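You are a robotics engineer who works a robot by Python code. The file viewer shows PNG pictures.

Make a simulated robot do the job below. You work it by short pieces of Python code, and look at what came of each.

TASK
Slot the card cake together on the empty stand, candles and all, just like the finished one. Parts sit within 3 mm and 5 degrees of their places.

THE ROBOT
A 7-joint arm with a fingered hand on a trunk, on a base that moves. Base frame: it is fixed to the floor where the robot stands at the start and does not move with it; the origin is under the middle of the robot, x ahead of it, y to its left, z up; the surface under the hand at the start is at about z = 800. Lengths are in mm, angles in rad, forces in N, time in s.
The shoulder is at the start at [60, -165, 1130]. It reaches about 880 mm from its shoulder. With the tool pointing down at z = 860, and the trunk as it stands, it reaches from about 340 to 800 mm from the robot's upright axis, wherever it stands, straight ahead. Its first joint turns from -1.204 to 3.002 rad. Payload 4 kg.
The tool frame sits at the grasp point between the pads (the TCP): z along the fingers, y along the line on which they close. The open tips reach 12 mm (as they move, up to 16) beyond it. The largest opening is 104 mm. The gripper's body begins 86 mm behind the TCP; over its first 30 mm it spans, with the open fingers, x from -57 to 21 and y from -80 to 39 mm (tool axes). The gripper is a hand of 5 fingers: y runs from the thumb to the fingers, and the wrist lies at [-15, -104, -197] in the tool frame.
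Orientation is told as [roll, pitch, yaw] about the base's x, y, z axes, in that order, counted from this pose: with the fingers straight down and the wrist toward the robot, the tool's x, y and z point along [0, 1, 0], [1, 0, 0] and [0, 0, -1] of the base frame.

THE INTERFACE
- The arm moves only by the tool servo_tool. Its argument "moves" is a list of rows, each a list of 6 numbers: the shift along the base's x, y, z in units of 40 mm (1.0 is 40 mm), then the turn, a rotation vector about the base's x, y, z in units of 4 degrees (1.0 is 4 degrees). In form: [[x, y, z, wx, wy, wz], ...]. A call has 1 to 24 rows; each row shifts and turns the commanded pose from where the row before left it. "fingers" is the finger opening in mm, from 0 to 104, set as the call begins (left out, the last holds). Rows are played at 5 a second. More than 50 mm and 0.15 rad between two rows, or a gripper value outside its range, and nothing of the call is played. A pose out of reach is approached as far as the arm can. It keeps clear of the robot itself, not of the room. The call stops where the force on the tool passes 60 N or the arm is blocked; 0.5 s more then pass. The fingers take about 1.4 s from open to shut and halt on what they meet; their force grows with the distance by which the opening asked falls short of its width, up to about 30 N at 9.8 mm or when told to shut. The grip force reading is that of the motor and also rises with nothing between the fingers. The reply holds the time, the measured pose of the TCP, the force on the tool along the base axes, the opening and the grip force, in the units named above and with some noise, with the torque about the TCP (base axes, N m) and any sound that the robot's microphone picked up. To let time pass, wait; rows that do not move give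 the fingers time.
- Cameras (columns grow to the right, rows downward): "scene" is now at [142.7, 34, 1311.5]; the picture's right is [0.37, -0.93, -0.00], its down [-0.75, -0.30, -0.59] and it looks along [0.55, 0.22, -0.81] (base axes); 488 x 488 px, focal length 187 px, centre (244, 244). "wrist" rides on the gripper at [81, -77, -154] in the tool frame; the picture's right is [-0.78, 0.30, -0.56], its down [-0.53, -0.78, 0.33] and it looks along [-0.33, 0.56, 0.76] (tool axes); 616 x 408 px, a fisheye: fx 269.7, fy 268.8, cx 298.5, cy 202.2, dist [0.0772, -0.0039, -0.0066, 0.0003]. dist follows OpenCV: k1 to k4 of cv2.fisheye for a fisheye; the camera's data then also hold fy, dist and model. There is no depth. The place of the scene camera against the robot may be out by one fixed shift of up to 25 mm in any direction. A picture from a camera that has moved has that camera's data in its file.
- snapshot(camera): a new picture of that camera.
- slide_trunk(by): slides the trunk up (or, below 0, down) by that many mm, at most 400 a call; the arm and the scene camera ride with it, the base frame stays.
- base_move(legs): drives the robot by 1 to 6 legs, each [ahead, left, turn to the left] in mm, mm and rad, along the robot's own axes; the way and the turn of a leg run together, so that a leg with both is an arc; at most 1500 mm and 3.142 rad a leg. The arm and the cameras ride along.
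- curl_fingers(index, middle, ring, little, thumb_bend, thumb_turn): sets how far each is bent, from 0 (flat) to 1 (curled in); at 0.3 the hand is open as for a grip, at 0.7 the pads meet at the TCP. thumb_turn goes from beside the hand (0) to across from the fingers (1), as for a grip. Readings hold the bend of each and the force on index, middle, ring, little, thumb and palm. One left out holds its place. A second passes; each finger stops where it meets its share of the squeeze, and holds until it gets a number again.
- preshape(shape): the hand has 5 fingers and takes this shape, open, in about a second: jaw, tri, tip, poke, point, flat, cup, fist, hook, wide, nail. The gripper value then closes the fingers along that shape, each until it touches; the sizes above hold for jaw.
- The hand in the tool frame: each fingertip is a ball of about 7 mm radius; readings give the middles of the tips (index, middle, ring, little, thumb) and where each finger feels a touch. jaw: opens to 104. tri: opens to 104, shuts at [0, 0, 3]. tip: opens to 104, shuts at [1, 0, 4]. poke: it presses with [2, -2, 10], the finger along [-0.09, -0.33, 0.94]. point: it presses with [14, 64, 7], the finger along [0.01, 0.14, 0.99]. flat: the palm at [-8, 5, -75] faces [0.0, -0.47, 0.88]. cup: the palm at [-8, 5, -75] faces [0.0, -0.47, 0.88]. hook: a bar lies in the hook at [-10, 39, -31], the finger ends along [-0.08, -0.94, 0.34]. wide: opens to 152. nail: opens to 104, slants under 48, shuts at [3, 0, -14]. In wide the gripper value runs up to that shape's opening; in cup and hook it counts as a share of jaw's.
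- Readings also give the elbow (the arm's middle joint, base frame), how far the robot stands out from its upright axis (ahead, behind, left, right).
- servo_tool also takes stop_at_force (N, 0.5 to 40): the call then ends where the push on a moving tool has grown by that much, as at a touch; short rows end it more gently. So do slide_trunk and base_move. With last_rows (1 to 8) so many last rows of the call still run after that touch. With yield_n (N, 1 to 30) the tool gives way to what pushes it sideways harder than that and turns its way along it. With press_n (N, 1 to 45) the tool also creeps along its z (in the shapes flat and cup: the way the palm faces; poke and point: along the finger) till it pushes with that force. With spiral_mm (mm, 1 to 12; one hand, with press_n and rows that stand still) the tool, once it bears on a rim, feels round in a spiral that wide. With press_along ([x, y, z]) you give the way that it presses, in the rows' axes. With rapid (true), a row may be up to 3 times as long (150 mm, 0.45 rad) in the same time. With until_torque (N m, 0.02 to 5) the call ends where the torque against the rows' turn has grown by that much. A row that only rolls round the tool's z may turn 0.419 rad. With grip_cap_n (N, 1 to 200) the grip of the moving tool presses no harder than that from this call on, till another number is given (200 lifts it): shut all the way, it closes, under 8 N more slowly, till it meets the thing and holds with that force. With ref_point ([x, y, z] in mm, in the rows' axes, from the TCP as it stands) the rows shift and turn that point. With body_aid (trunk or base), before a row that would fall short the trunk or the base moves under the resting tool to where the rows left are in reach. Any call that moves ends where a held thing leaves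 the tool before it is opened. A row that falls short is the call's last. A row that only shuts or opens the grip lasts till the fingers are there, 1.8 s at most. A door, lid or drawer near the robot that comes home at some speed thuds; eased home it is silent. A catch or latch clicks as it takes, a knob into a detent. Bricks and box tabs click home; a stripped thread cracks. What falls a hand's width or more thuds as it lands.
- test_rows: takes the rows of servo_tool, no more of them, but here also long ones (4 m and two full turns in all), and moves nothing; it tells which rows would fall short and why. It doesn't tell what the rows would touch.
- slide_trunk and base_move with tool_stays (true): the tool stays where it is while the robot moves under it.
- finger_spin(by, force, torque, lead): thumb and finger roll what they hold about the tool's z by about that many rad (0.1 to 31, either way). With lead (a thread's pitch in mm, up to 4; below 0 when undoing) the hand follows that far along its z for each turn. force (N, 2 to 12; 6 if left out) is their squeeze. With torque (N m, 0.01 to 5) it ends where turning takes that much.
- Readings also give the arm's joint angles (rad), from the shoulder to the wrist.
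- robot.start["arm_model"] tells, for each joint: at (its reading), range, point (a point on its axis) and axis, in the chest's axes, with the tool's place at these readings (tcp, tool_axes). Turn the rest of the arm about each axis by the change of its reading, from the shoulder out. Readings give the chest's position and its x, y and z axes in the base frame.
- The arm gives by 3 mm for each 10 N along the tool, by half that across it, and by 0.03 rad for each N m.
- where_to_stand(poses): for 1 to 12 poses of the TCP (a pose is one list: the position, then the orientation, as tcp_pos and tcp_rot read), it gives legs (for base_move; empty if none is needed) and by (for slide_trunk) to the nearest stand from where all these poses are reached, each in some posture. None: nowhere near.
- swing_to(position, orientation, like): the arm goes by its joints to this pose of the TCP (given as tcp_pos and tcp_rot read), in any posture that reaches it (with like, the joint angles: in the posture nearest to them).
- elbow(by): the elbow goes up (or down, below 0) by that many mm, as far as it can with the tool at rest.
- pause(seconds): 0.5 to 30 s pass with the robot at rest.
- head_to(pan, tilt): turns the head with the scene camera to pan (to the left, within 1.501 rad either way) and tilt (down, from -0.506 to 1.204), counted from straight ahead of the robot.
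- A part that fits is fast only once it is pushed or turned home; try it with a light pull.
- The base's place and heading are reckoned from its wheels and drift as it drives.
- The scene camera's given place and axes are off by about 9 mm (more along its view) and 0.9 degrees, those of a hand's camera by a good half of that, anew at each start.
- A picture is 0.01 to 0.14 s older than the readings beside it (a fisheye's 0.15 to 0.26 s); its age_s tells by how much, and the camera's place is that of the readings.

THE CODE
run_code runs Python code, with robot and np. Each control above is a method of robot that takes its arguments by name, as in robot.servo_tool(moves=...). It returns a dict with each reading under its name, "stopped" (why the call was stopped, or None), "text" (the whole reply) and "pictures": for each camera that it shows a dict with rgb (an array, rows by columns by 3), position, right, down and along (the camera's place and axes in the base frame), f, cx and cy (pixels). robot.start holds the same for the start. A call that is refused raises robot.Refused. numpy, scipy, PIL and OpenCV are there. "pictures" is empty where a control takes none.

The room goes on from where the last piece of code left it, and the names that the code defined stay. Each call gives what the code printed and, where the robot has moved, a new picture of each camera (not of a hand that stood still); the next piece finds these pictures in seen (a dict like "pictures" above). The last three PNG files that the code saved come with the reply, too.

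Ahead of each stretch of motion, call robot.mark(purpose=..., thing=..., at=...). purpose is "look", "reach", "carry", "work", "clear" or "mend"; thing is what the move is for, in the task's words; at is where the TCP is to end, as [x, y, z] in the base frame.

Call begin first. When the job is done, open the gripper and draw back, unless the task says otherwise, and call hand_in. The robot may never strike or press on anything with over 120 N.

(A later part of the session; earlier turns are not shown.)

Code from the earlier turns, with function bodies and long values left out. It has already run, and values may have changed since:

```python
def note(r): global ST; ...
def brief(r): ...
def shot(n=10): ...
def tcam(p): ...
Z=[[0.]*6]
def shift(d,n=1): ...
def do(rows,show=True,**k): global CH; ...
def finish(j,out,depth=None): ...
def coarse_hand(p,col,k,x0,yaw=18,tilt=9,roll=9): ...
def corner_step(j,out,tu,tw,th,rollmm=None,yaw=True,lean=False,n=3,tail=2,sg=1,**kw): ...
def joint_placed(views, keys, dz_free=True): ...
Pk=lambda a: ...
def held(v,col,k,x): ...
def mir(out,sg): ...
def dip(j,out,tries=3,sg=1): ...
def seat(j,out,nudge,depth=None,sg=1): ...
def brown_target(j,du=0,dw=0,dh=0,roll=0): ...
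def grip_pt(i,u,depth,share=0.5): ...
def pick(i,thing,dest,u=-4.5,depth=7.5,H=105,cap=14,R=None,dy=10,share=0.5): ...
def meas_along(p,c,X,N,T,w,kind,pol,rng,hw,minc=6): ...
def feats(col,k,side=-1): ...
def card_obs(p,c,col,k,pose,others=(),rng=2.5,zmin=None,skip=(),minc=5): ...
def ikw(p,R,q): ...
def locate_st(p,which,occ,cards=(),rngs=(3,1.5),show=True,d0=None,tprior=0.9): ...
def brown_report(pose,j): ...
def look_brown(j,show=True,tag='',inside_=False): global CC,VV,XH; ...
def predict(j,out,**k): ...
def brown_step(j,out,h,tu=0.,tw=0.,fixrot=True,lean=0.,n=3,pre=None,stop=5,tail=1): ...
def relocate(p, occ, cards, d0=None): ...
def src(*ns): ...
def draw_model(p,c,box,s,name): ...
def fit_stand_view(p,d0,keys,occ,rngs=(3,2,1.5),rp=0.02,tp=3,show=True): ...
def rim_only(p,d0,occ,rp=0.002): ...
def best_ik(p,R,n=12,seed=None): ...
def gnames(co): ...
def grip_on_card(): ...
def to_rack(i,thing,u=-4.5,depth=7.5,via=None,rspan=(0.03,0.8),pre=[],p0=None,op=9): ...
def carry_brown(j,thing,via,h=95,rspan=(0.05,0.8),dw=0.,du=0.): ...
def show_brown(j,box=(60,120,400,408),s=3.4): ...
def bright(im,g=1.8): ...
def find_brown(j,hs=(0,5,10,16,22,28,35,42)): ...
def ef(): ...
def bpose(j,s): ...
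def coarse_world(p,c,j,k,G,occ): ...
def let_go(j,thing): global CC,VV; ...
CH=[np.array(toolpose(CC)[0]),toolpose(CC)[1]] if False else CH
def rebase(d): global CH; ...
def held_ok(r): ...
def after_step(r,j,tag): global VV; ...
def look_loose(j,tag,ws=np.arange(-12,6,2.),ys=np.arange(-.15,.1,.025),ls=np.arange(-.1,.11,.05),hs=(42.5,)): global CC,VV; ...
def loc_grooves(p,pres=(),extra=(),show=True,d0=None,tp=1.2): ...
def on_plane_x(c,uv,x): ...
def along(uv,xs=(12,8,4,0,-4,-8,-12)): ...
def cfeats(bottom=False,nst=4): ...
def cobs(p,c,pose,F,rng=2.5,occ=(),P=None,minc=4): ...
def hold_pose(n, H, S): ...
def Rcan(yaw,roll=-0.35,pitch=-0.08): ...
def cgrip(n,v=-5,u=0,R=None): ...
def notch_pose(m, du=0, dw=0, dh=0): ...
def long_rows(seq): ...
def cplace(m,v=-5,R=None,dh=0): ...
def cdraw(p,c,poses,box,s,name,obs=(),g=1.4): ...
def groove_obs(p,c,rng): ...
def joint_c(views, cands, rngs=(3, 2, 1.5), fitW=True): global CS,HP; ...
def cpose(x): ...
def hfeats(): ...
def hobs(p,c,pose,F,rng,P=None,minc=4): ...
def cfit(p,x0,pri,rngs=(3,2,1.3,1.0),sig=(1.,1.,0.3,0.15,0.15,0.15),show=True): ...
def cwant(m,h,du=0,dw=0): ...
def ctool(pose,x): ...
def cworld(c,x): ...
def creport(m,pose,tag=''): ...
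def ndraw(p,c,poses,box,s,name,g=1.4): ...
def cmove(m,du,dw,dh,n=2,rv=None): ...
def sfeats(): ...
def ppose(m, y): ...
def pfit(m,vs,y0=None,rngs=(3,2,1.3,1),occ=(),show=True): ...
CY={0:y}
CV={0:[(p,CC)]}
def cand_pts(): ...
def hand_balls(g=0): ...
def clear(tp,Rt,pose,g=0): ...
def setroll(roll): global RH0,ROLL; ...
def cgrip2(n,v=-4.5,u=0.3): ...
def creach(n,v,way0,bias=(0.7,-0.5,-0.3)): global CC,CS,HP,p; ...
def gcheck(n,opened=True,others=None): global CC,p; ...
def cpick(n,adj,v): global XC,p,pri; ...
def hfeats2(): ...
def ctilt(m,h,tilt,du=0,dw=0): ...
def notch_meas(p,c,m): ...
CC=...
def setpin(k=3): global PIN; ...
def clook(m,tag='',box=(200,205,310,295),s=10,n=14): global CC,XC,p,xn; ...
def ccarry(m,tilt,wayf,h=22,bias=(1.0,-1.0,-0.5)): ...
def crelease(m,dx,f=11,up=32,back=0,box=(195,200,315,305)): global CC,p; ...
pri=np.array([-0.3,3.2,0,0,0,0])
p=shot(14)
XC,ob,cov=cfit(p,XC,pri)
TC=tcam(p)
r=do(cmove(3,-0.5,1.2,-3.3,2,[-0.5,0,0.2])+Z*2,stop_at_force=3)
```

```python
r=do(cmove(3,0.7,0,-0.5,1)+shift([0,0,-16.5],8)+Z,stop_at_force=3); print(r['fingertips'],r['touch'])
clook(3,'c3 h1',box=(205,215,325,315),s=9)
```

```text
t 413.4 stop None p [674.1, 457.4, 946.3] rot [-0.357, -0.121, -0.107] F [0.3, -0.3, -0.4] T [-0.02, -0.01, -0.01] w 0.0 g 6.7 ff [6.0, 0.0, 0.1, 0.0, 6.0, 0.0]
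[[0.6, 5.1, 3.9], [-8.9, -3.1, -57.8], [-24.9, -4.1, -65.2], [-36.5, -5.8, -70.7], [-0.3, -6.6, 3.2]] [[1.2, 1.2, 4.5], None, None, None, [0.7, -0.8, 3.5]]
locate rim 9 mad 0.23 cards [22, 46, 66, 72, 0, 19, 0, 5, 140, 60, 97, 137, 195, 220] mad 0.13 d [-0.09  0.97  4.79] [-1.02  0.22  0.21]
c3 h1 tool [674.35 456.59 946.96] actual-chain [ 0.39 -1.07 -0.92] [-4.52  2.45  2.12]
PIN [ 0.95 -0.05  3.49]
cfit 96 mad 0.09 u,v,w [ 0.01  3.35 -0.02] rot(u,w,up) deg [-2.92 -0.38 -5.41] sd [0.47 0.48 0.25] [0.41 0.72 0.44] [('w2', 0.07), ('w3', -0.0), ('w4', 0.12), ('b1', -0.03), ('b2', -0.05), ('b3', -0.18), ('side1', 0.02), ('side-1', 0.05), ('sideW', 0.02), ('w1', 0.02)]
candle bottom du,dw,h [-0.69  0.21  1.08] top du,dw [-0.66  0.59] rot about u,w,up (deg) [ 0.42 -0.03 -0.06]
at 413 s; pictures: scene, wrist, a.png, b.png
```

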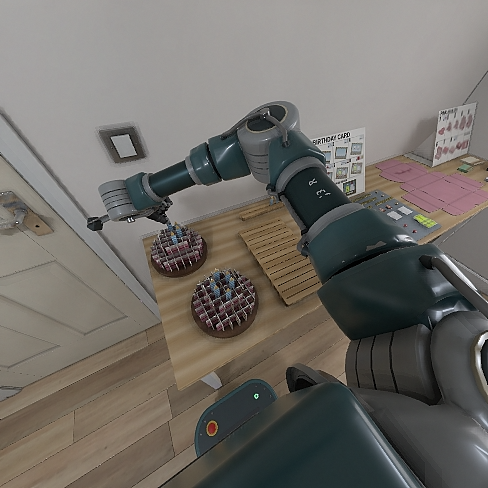

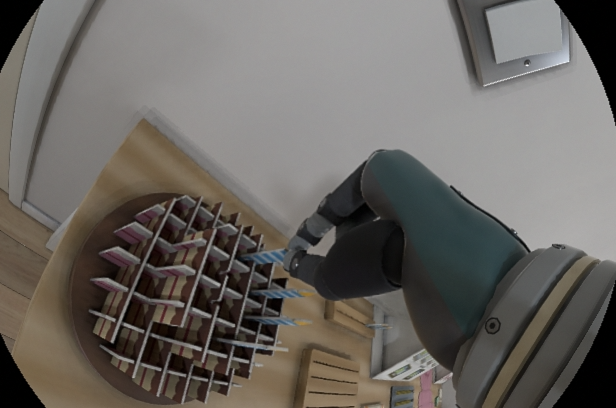

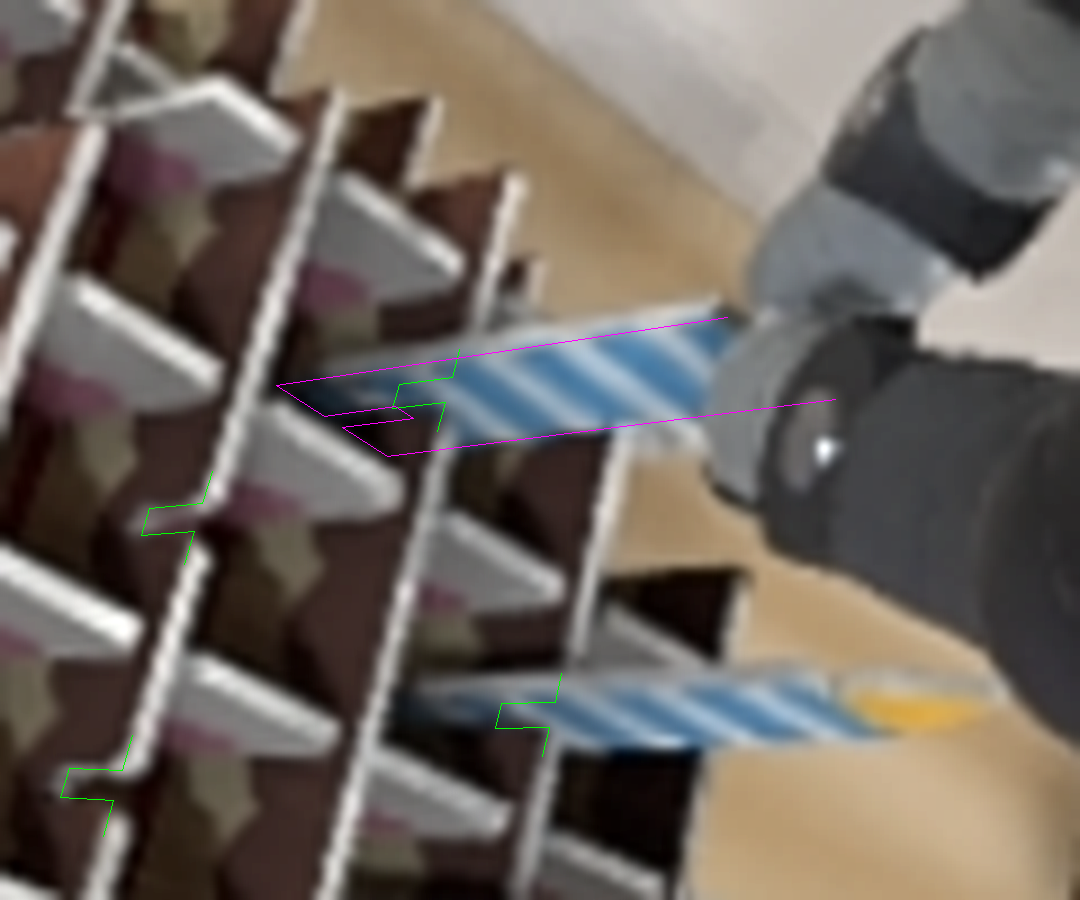

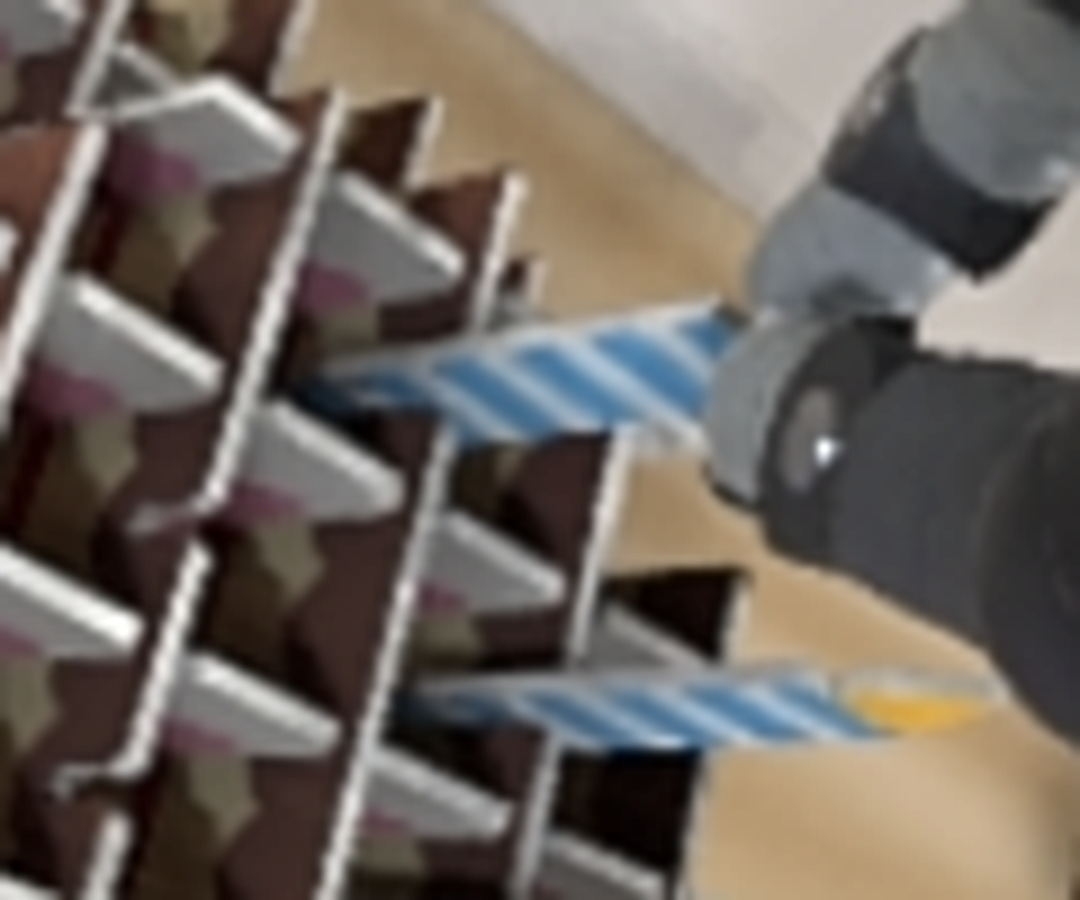

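```python
for j in (0,1,2): CV[j].append((p,CC))
crelease(3,0,up=26,box=(195,235,315,365))
for j in (0,1): y,_=pfit(j,CV[j],CY[j]); CY[j]=y
y,_=pfit(2,CV[2],CY[2])
```

```text
t 415.6 stop None p [673.4, 457.5, 973.4] rot [-0.357, -0.121, -0.107] F [-0.1, 0.6, -0.3] T [0.0, 0.0, 0.0] w 9.2 g 0.0 ff [0.1, 0.0, 0.1, 0.0, 0.1, 0.1]
[[0.6, 11.6, 4.2], [-8.1, -4.2, -48.9], [-25.0, -7.3, -55.4], [-36.1, -9.5, -62.1], [0.5, -12.5, 3.6]]
locate rim 10 mad 0.10 cards [20, 42, 71, 78, 0, 19, 0, 14, 143, 61, 113, 167, 203, 225] mad 0.10 d [-0.3   0.4   4.63] [ 0.72 -0.65 -4.19]
c3 released tool [674.3  457.55 968.65] actual-chain [ 0.33 -0.11 -5.24] [-5.58  2.28  2.32]
candle 3 116 mad 0.08 du,dw,h [-0.09  0.12 -0.68] rot u,w,up deg [ 0.23  0.33 -1.1 ] sd [0.3  0.19 0.46] [0.26 0.61 0.44]
candle 0 658 mad 0.10 du,dw,h [-0.43  0.9  -1.07] rot u,w,up deg [ 0.18  0.12 -0.79] sd [0.15 0.04 0.09] [0.09 0.31 0.18]
candle 1 448 mad 0.10 du,dw,h [-0.5   0.79 -1.06] rot u,w,up deg [0.03 0.28 0.98] sd [0.17 0.06 0.1 ] [0.12 0.36 0.24]
candle 2 255 mad 0.09 du,dw,h [-0.41 -0.44 -0.19] rot u,w,up deg [ 0.21 -0.16  0.26] sd [0.2  0.06 0.1 ] [0.14 0.51 0.23]
at 416 s; pictures: scene, wrist, a.png, b.png
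```

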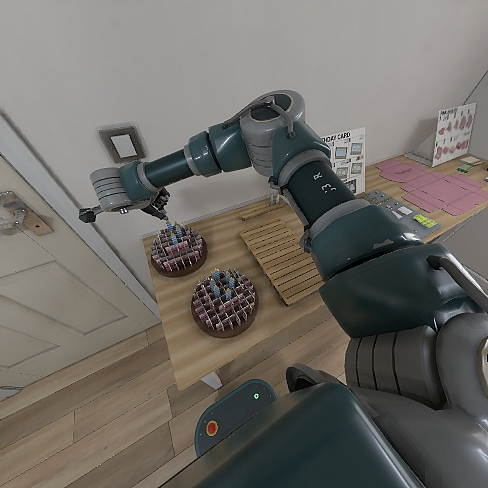

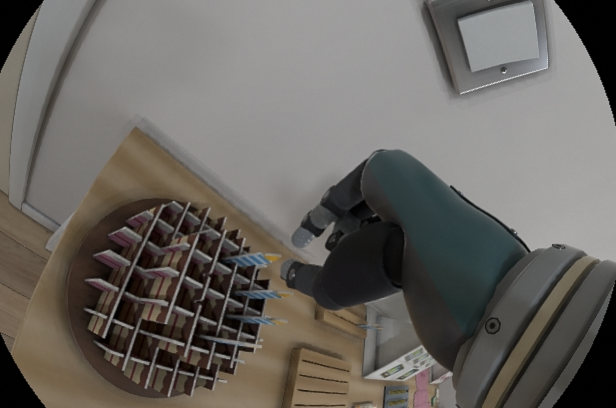

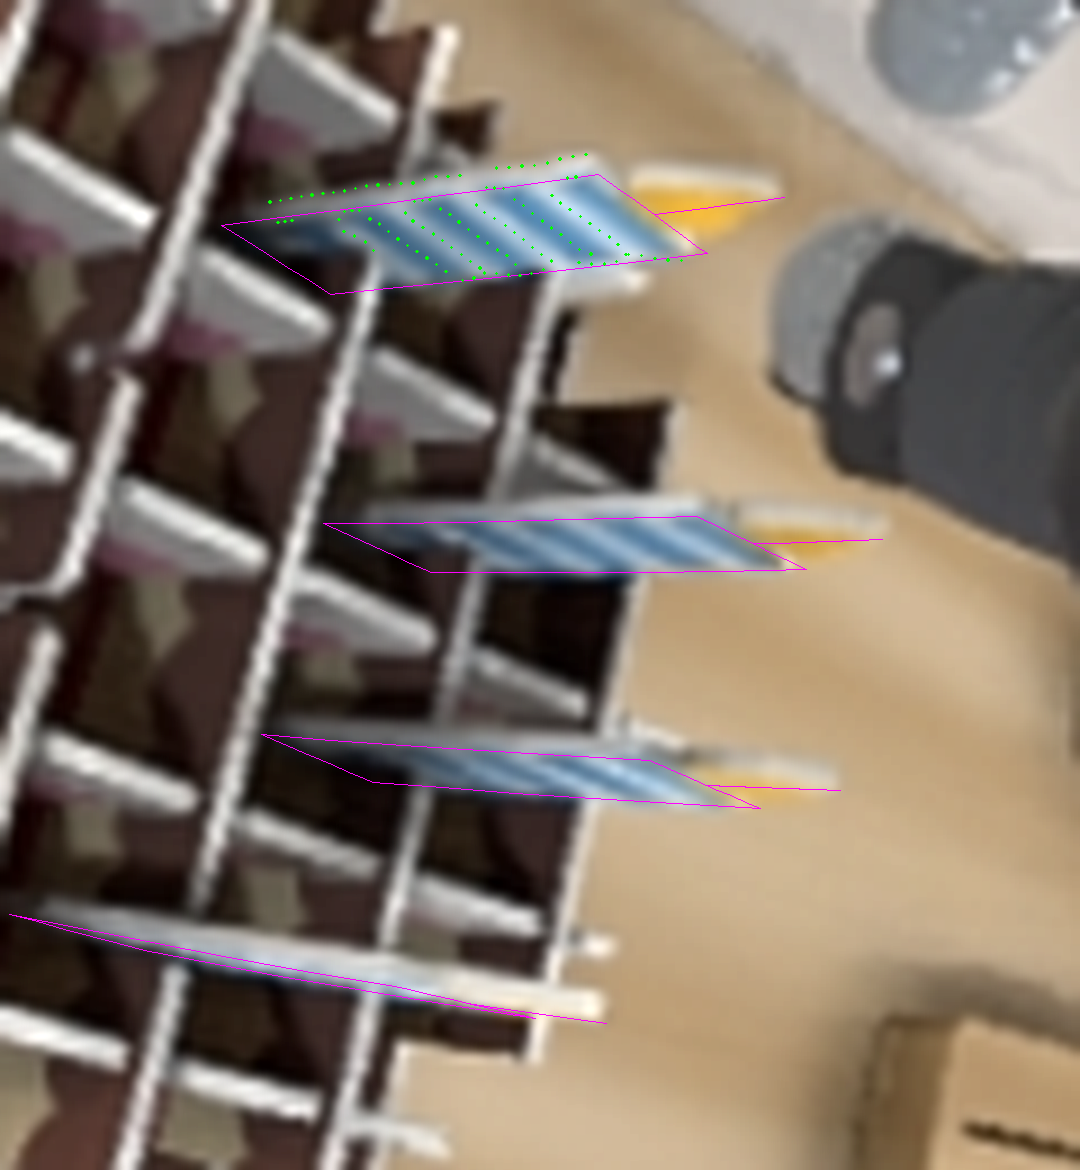

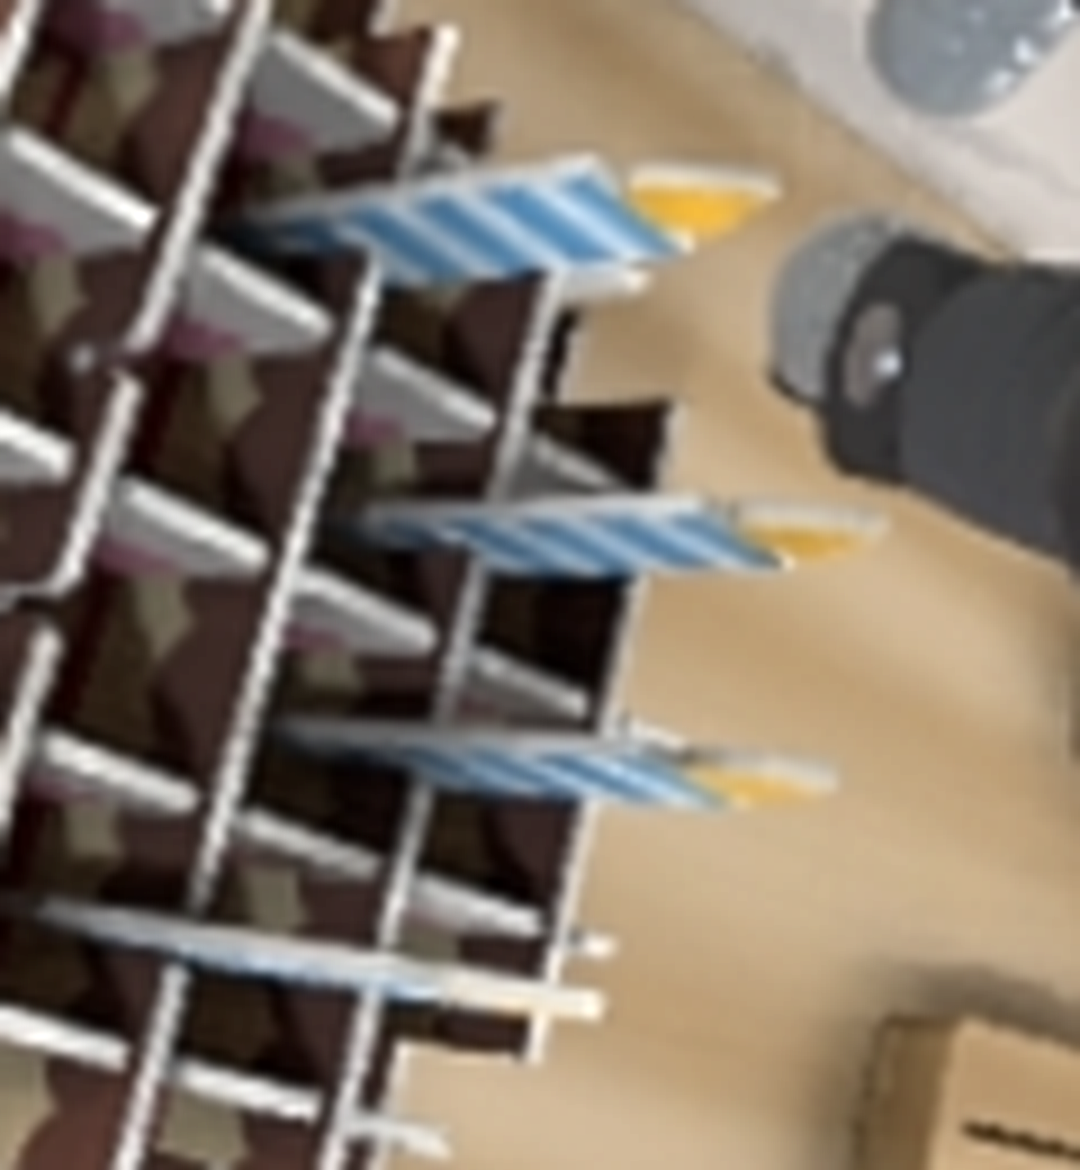

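```python
PIN=np.array([1.0,-0.3,3.4])
e=creach(4,-7,[CH[0]+[3,-25,15],CH[0]+[12,-110,12]],bias=(-0.5,-1.3,0.3))
```

```text
17 every row is in reach
fingertips at the last pose, as now be
t 419.7 stop None p [709.7, 3.2, 852.5] rot [-0.358, -0.085, 0.0] F [0.7, 0.6, 0.4] T [0.0, -0.02, 0.02] w 10.5 g 0.1 ff [0.1, 0.0, 0.0, 0.1, 0.0, 0.0]
[[0.4, 13.1, 4.4], [-8.1, -4.0, -47.5], [-25.0, -7.3, -55.4], [-36.1, -9.5, -62.1], [-0.2, -14.5, 2.7]] [1.552, 0.913, -2.135, 1.016, -2.023, 0.435, -2.627]
161 d [0.93 0.6  0.49] [-0.51 -1.13  1.36] grooves 25 [(0, 63, 0.07), (1, 63, 0.08), (2, 62, 0.08)]
193 d [0.26 0.48 3.71] [-0.47 -0.61  1.06] grooves 7 [(4, 60, 0.14)]
dH [-0.06  0.14  0.13] du [ 0.    0.03  0.06  0.   -0.07  0.  ] lean [-1.15  1.16  3.75  0.   -1.16 -0.  ] W 7.608955062241121
c4 tool [708.6    0.7  853.07] actual-chain [-0.73 -1.62 -0.74] [ 0.91 -5.43 -2.04]
pinch in candle frame u,w,v [-0.1  -0.09 -8.17]
at 420 s; pictures: scene, wrist, a.png
```

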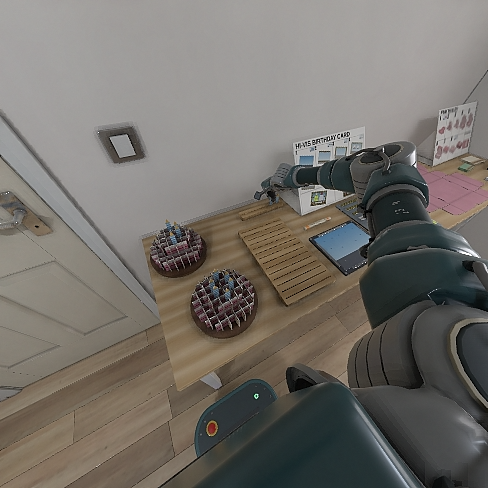

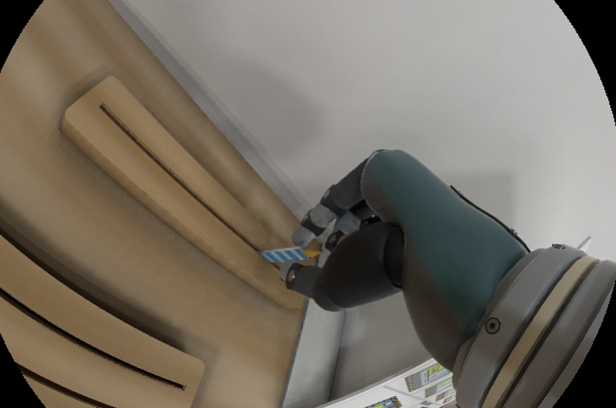

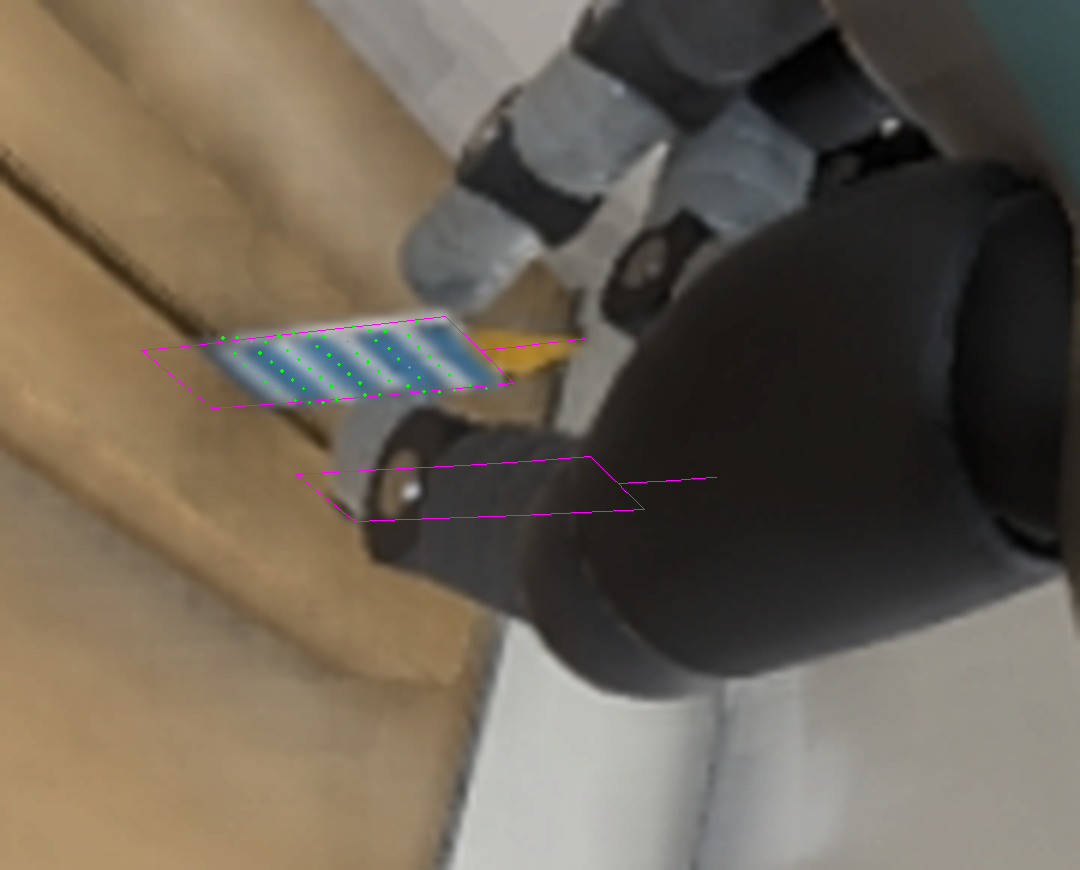

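```python
tr=robot.test_rows(moves=shift([0,0,30],3)+shift([0,15,50],2))['text']; print(tr[:80])
if tr.startswith('every'):
    cpick(4,[0,0,0.6],-7.6); setpin(); XC,ob,cov=cfit(p,XC,pri)
```

```text
every row is in reach
fingertips at the last pose, as now bent (base frame): [[7
t 421.4 stop None p [707.8, 0.9, 853.5] rot [-0.358, -0.085, 0.0] F [1.2, 0.7, 0.0] T [-0.05, 0.01, 0.04] w 0.0 g 6.9 ff [6.7, 0.0, 0.1, 0.0, 6.2, 0.0]
   mean force [0.32, 0.19, 0.13]
[[2.1, 4.0, 3.7], [-8.2, -3.1, -55.1], [-24.4, -6.7, -62.7], [-36.0, -8.5, -68.0], [0.1, -8.3, 3.1]] [[1.7, -0.5, 4.1], None, None, None, [0.2, -2.0, 3.6]]
t 423.0 stop None p [707.5, 2.2, 878.0] rot [-0.358, -0.085, -0.001] F [0.5, 0.7, -0.2] T [-0.01, -0.02, 0.01] w 0.0 g 7.0 ff [6.5, 0.0, 0.1, 0.0, 6.2, 0.0]
[[2.1, 4.0, 3.7], [-7.6, -2.7, -58.2], [-24.9, -5.6, -65.6], [-37.2, -4.9, -70.6], [0.1, -8.3, 3.1]] [[0.7, -0.1, 4.4], None, None, None, [-0.4, -2.4, 3.1]]
cfit 86 mad 0.08 u,v,w [ 2.13 -7.55  0.24] rot(u,w,up) deg [-4.22 -0.92 -6.83] sd [0.44 0.42 0.25] [0.44 0.71 0.43] [('w2', 0.08), ('w3', -0.0), ('w4', -0.04), ('b1', -0.06), ('b2', -0.03), ('b3', -0.1), ('side1', -0.09), ('side-1', 0.08), ('sideW', 0.1)]
PIN [ 0.91 -1.46  3.67]
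cfit 86 mad 0.08 u,v,w [ 0.93 -8.91 -0.14] rot(u,w,up) deg [-3.79 -0.73 -6.85] sd [0.44 0.42 0.25] [0.44 0.73 0.43] [('w2', 0.06), ('w3', 0.0), ('w4', -0.02), ('b1', -0.08), ('b2', -0.03), ('b3', -0.08), ('side1', -0.09), ('side-1', 0.08), ('sideW', 0.12)]
at 423 s; pictures: scene, wrist, a.png
```

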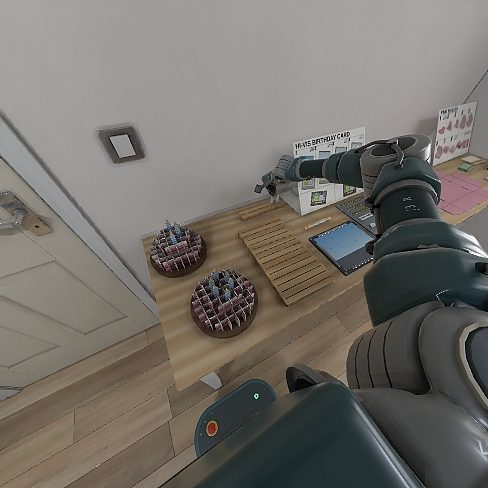

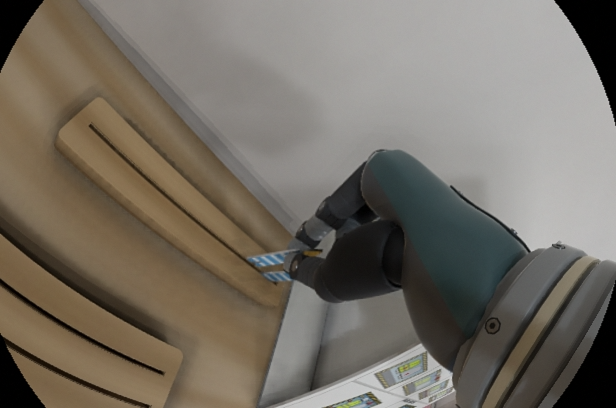

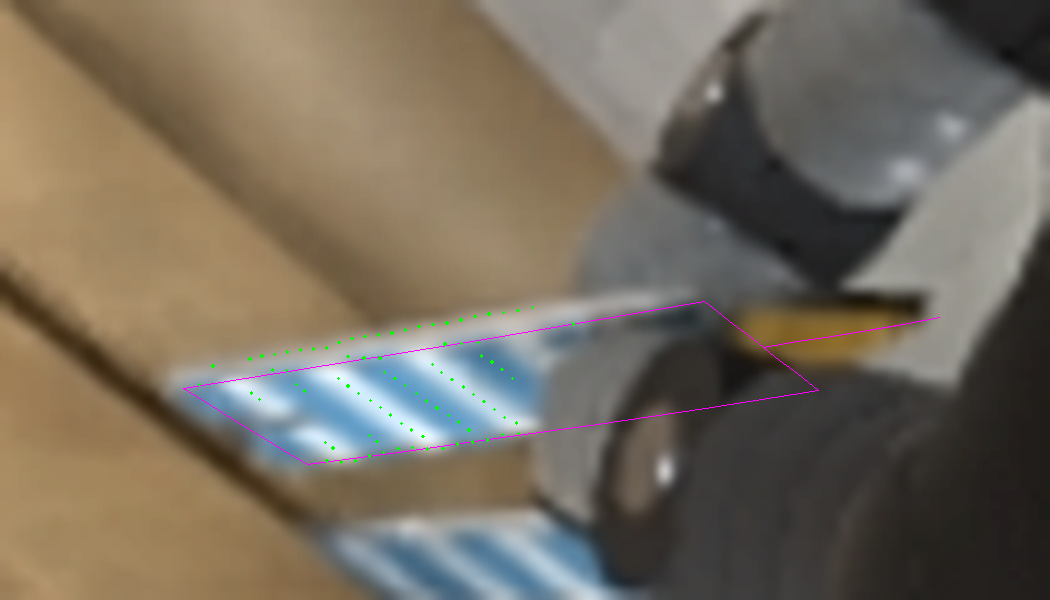

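```python
pri=np.array([0.3,-8.3,0,0,0,0]); TGT=(-0.2,0.2)
ccarry(4,0.3,lambda Q:[CH[0]+[-2,15,55],[655,230,1015],[Q[0],420,1022],[Q[0],Q[1]+6,1015],Q+[0,3,25]],bias=(0.8,0,-0.8))
```

```text
20 every row is in reach
 [631.36 481.43 956.77] [-0.36 -0.13 -0.13] clearances [19.48 20.38  5.9 ]
t 427.7 stop None p [630.4, 481.8, 954.6] rot [-0.367, -0.136, -0.135] F [-0.9, -0.4, 0.7] T [-0.02, 0.04, 0.0] w 0.0 g 7.0 ff [6.6, 0.1, 0.0, 0.0, 6.6, 0.0]
   mean force [0.15, 0.06, -0.17]
[[2.1, 4.0, 3.7], [-7.6, -2.7, -58.2], [-24.9, -5.6, -65.6], [-37.2, -4.9, -70.6], [0.1, -8.3, 3.1]] [[1.6, -0.5, 3.2], None, None, None, [1.3, -1.7, 3.5]]
locate rim 8 mad 0.10 cards [13, 33, 54, 59, 50, 51, 0, 16, 114, 47, 60, 109, 147, 188] mad 0.11 d [-0.13  0.62  4.07] [-0.74  1.77 -0.07]
c4 above tool [630.31 482.12 954.38] actual-chain [-1.05  0.68 -2.39] [-7.1   0.84 -1.78]
PIN [ 1.03 -1.38  3.6 ]
cfit 89 mad 0.09 u,v,w [ 0.11 -8.86 -0.16] rot(u,w,up) deg [-3.58 -0.43 -6.06] sd [0.43 0.42 0.25] [0.45 0.71 0.43] [('w2', 0.07), ('w3', -0.01), ('w4', 0.1), ('b1', -0.03), ('b2', -0.07), ('b3', -0.14), ('side1', 0.06), ('side-1', 0.14), ('sideW', -0.02)]
candle bottom du,dw,h [ 0.88 -1.59 20.4 ] top du,dw [ 1.45 -1.36] rot about u,w,up (deg) [ 0.25 -0.64 -1.07]
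at 428 s; pictures: scene, wrist, a.png, b.png
```

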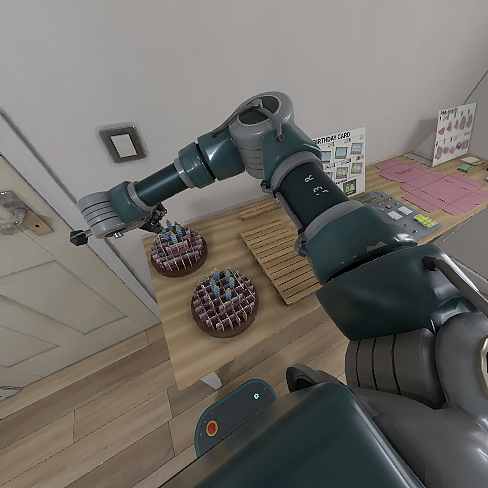

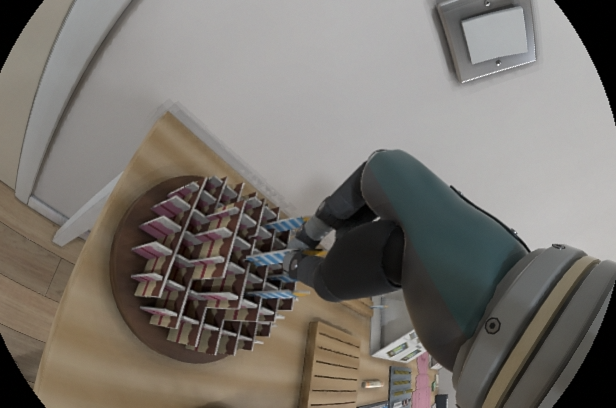

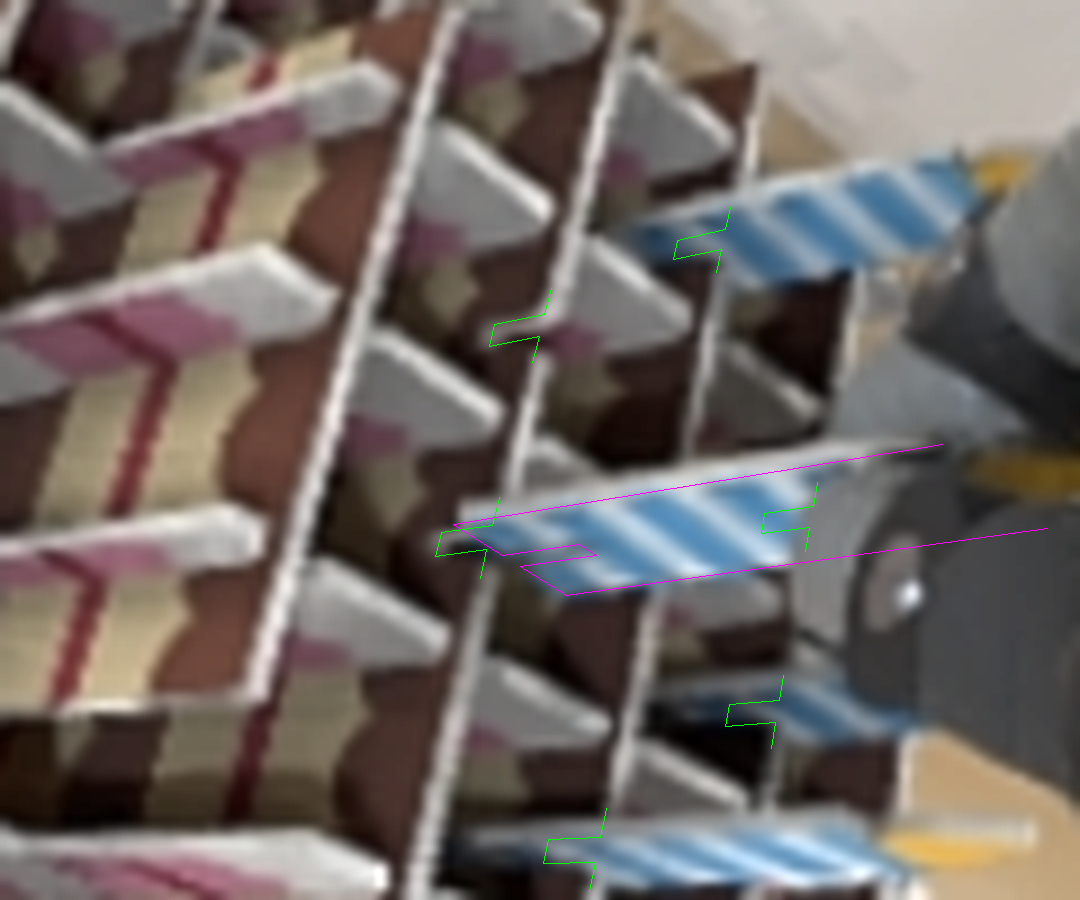

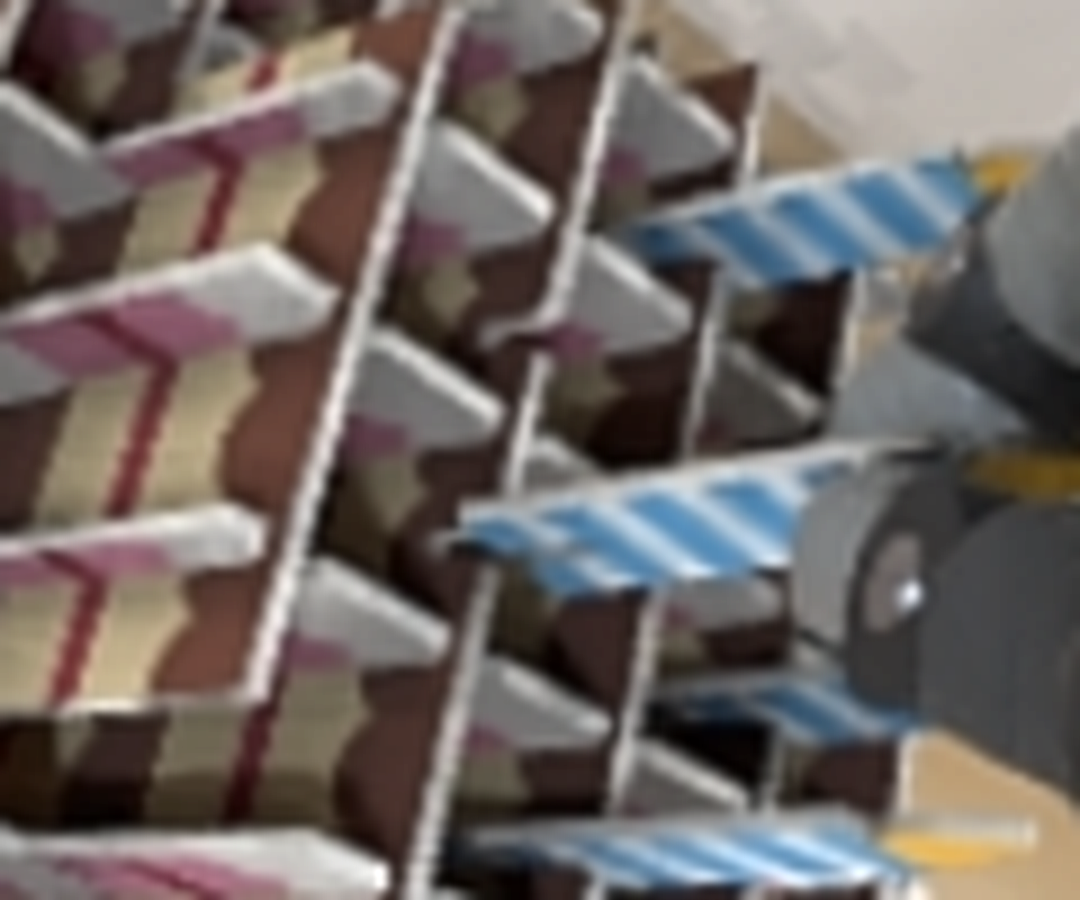

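```python
CV[2].append((p,CC))
r=do(cmove(4,-0.7,1.2,-3.3,2,[-0.1,0.6,1.0])+Z*2,stop_at_force=3); print(r['fingertips'],r['touch'])
clook(4,'c4 h17',box=(205,205,325,305),s=9)
```

```text
t 428.7 stop None p [631.8, 481.1, 951.3] rot [-0.354, -0.137, -0.115] F [0.0, -0.6, 0.0] T [0.0, -0.01, -0.01] w 0.0 g 6.7 ff [6.7, 0.0, 0.0, 0.1, 6.7, 0.0]
   mean force [0.29, -0.35, -0.08]
[[2.1, 4.0, 3.7], [-7.6, -2.7, -58.2], [-24.9, -5.6, -65.6], [-37.2, -4.9, -70.6], [-0.2, -7.0, 2.4]] [[1.2, -0.1, 3.8], None, None, None, [0.6, -1.9, 3.3]]
locate rim 8 mad 0.15 cards [16, 34, 54, 59, 52, 52, 0, 16, 110, 51, 58, 119, 142, 183] mad 0.11 d [0.08 0.33 3.96] [ 0.41  1.51 -1.62]
c4 h17 tool [631.89 480.37 950.59] actual-chain [-0.54  0.14 -2.89] [-4.54 -0.86  1.73]
PIN [ 0.97 -1.11  3.42]
cfit 87 mad 0.09 u,v,w [ 0.46 -9.01 -0.1 ] rot(u,w,up) deg [-5.57 -0.49 -7.22] sd [0.43 0.41 0.25] [0.47 0.73 0.47] [('w2', 0.01), ('w3', 0.05), ('w4', 0.05), ('b1', -0.06), ('b2', -0.03), ('b3', -0.13), ('side1', 0.03), ('side-1', 0.06), ('sideW', 0.02)]
candle bottom du,dw,h [-0.51 -1.06 17.01] top du,dw [-0.7   0.78] rot about u,w,up (deg) [2.06 0.23 1.29]
at 429 s; pictures: scene, wrist, a.png, b.png
```

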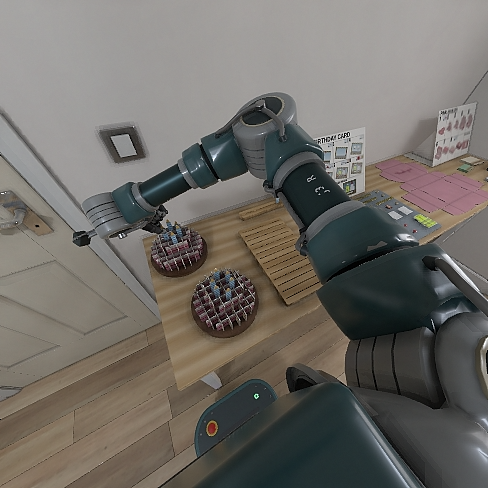

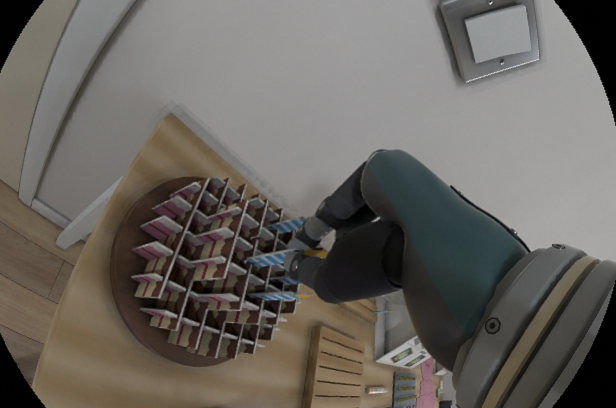

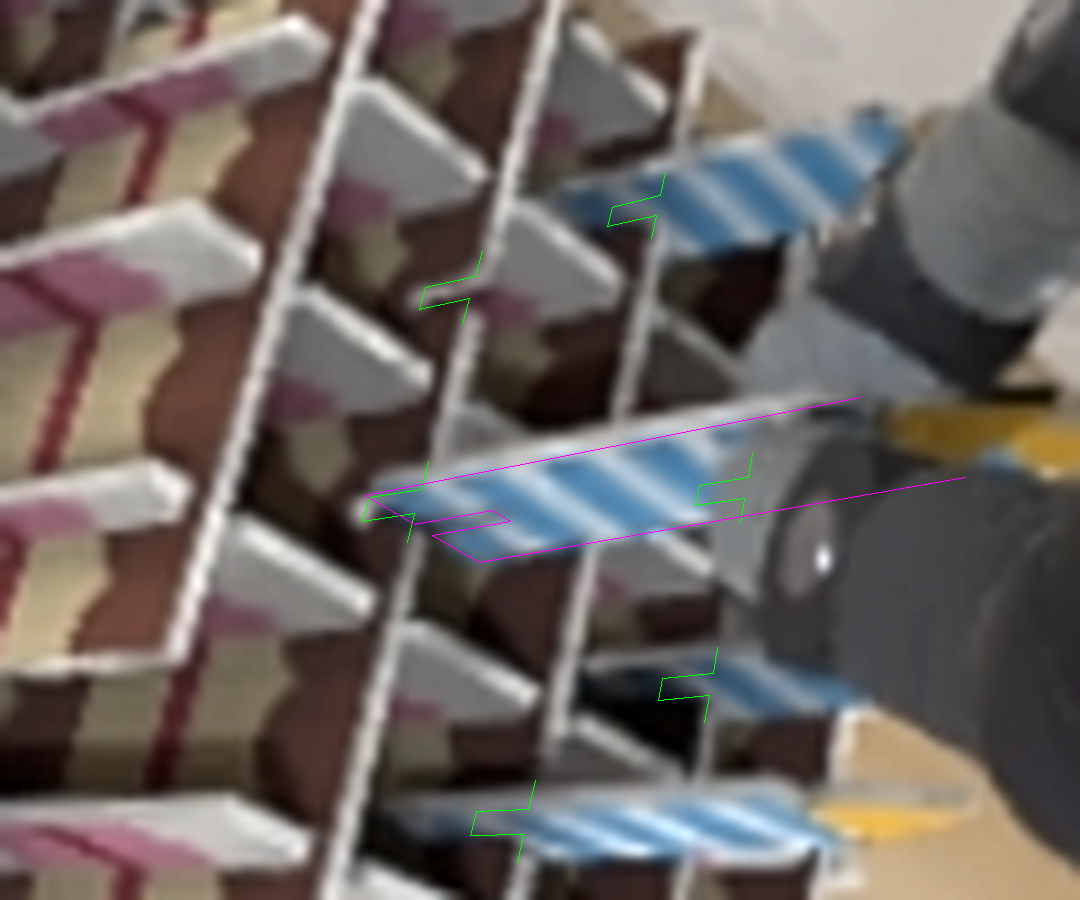

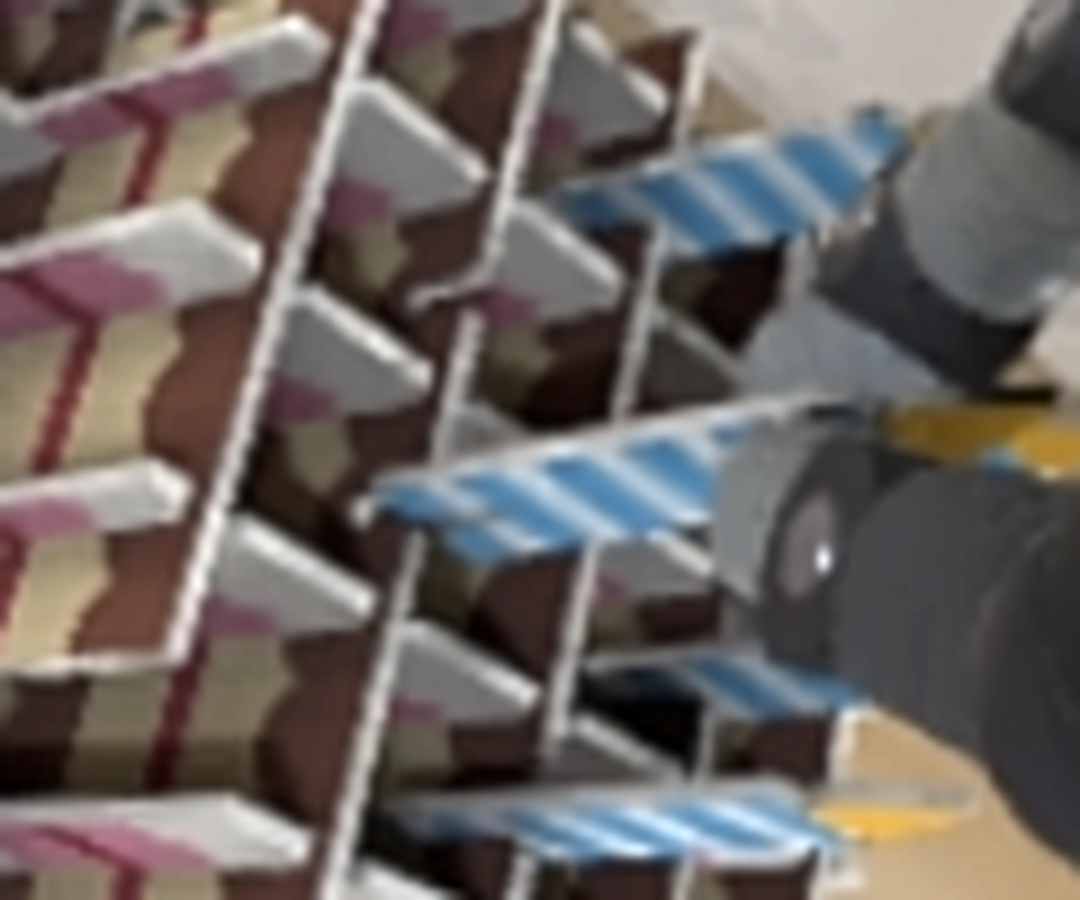

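```python
r=do(cmove(4,0.4,0.8,0,1,[-1.0,0,-0.8])+shift([0,0,-8.5],5)+Z,stop_at_force=3); print(r['fingertips'],r['touch'])
clook(4,'c4 h9',box=(205,205,325,305),s=9)
```

```text
t 430.3 stop None p [633.3, 480.4, 944.5] rot [-0.354, -0.156, -0.133] F [0.4, 0.4, -0.2] T [0.03, 0.02, -0.03] w 0.0 g 7.1 ff [6.8, 0.1, 0.1, 0.1, 6.7, 0.1]
[[2.1, 4.0, 3.7], [-7.6, -2.7, -58.2], [-24.9, -5.6, -65.6], [-37.2, -4.9, -70.6], [-0.2, -7.0, 2.4]] [[1.5, 0.2, 5.0], None, None, None, [0.9, -1.3, 3.2]]
locate rim 8 mad 0.19 cards [16, 32, 52, 60, 49, 49, 0, 16, 111, 47, 54, 112, 142, 182] mad 0.12 d [-0.58  0.89  4.44] [-0.32 -0.61  1.51]
c4 h9 tool [632.13 479.76 945.03] actual-chain [-0.32 -0.85  0.02] [-3.33 -3.41 -2.17]
PIN [ 1.21 -0.96  3.49]
cfit 90 mad 0.09 u,v,w [ 0.96 -8.94 -0.03] rot(u,w,up) deg [-6.01 -1.91 -7.07] sd [0.44 0.4  0.25] [0.46 0.74 0.41] [('w2', 0.08), ('w3', 0.0), ('w4', 0.05), ('b1', -0.06), ('b2', -0.11), ('b3', -0.14), ('side1', 0.06), ('side-1', 0.03), ('sideW', -0.0)]
candle bottom du,dw,h [-0.28 -0.03 11.22] top du,dw [-1.85  1.1 ] rot about u,w,up (deg) [1.26 1.76 0.18]
at 430 s; pictures: scene, wrist, a.png, b.png
```

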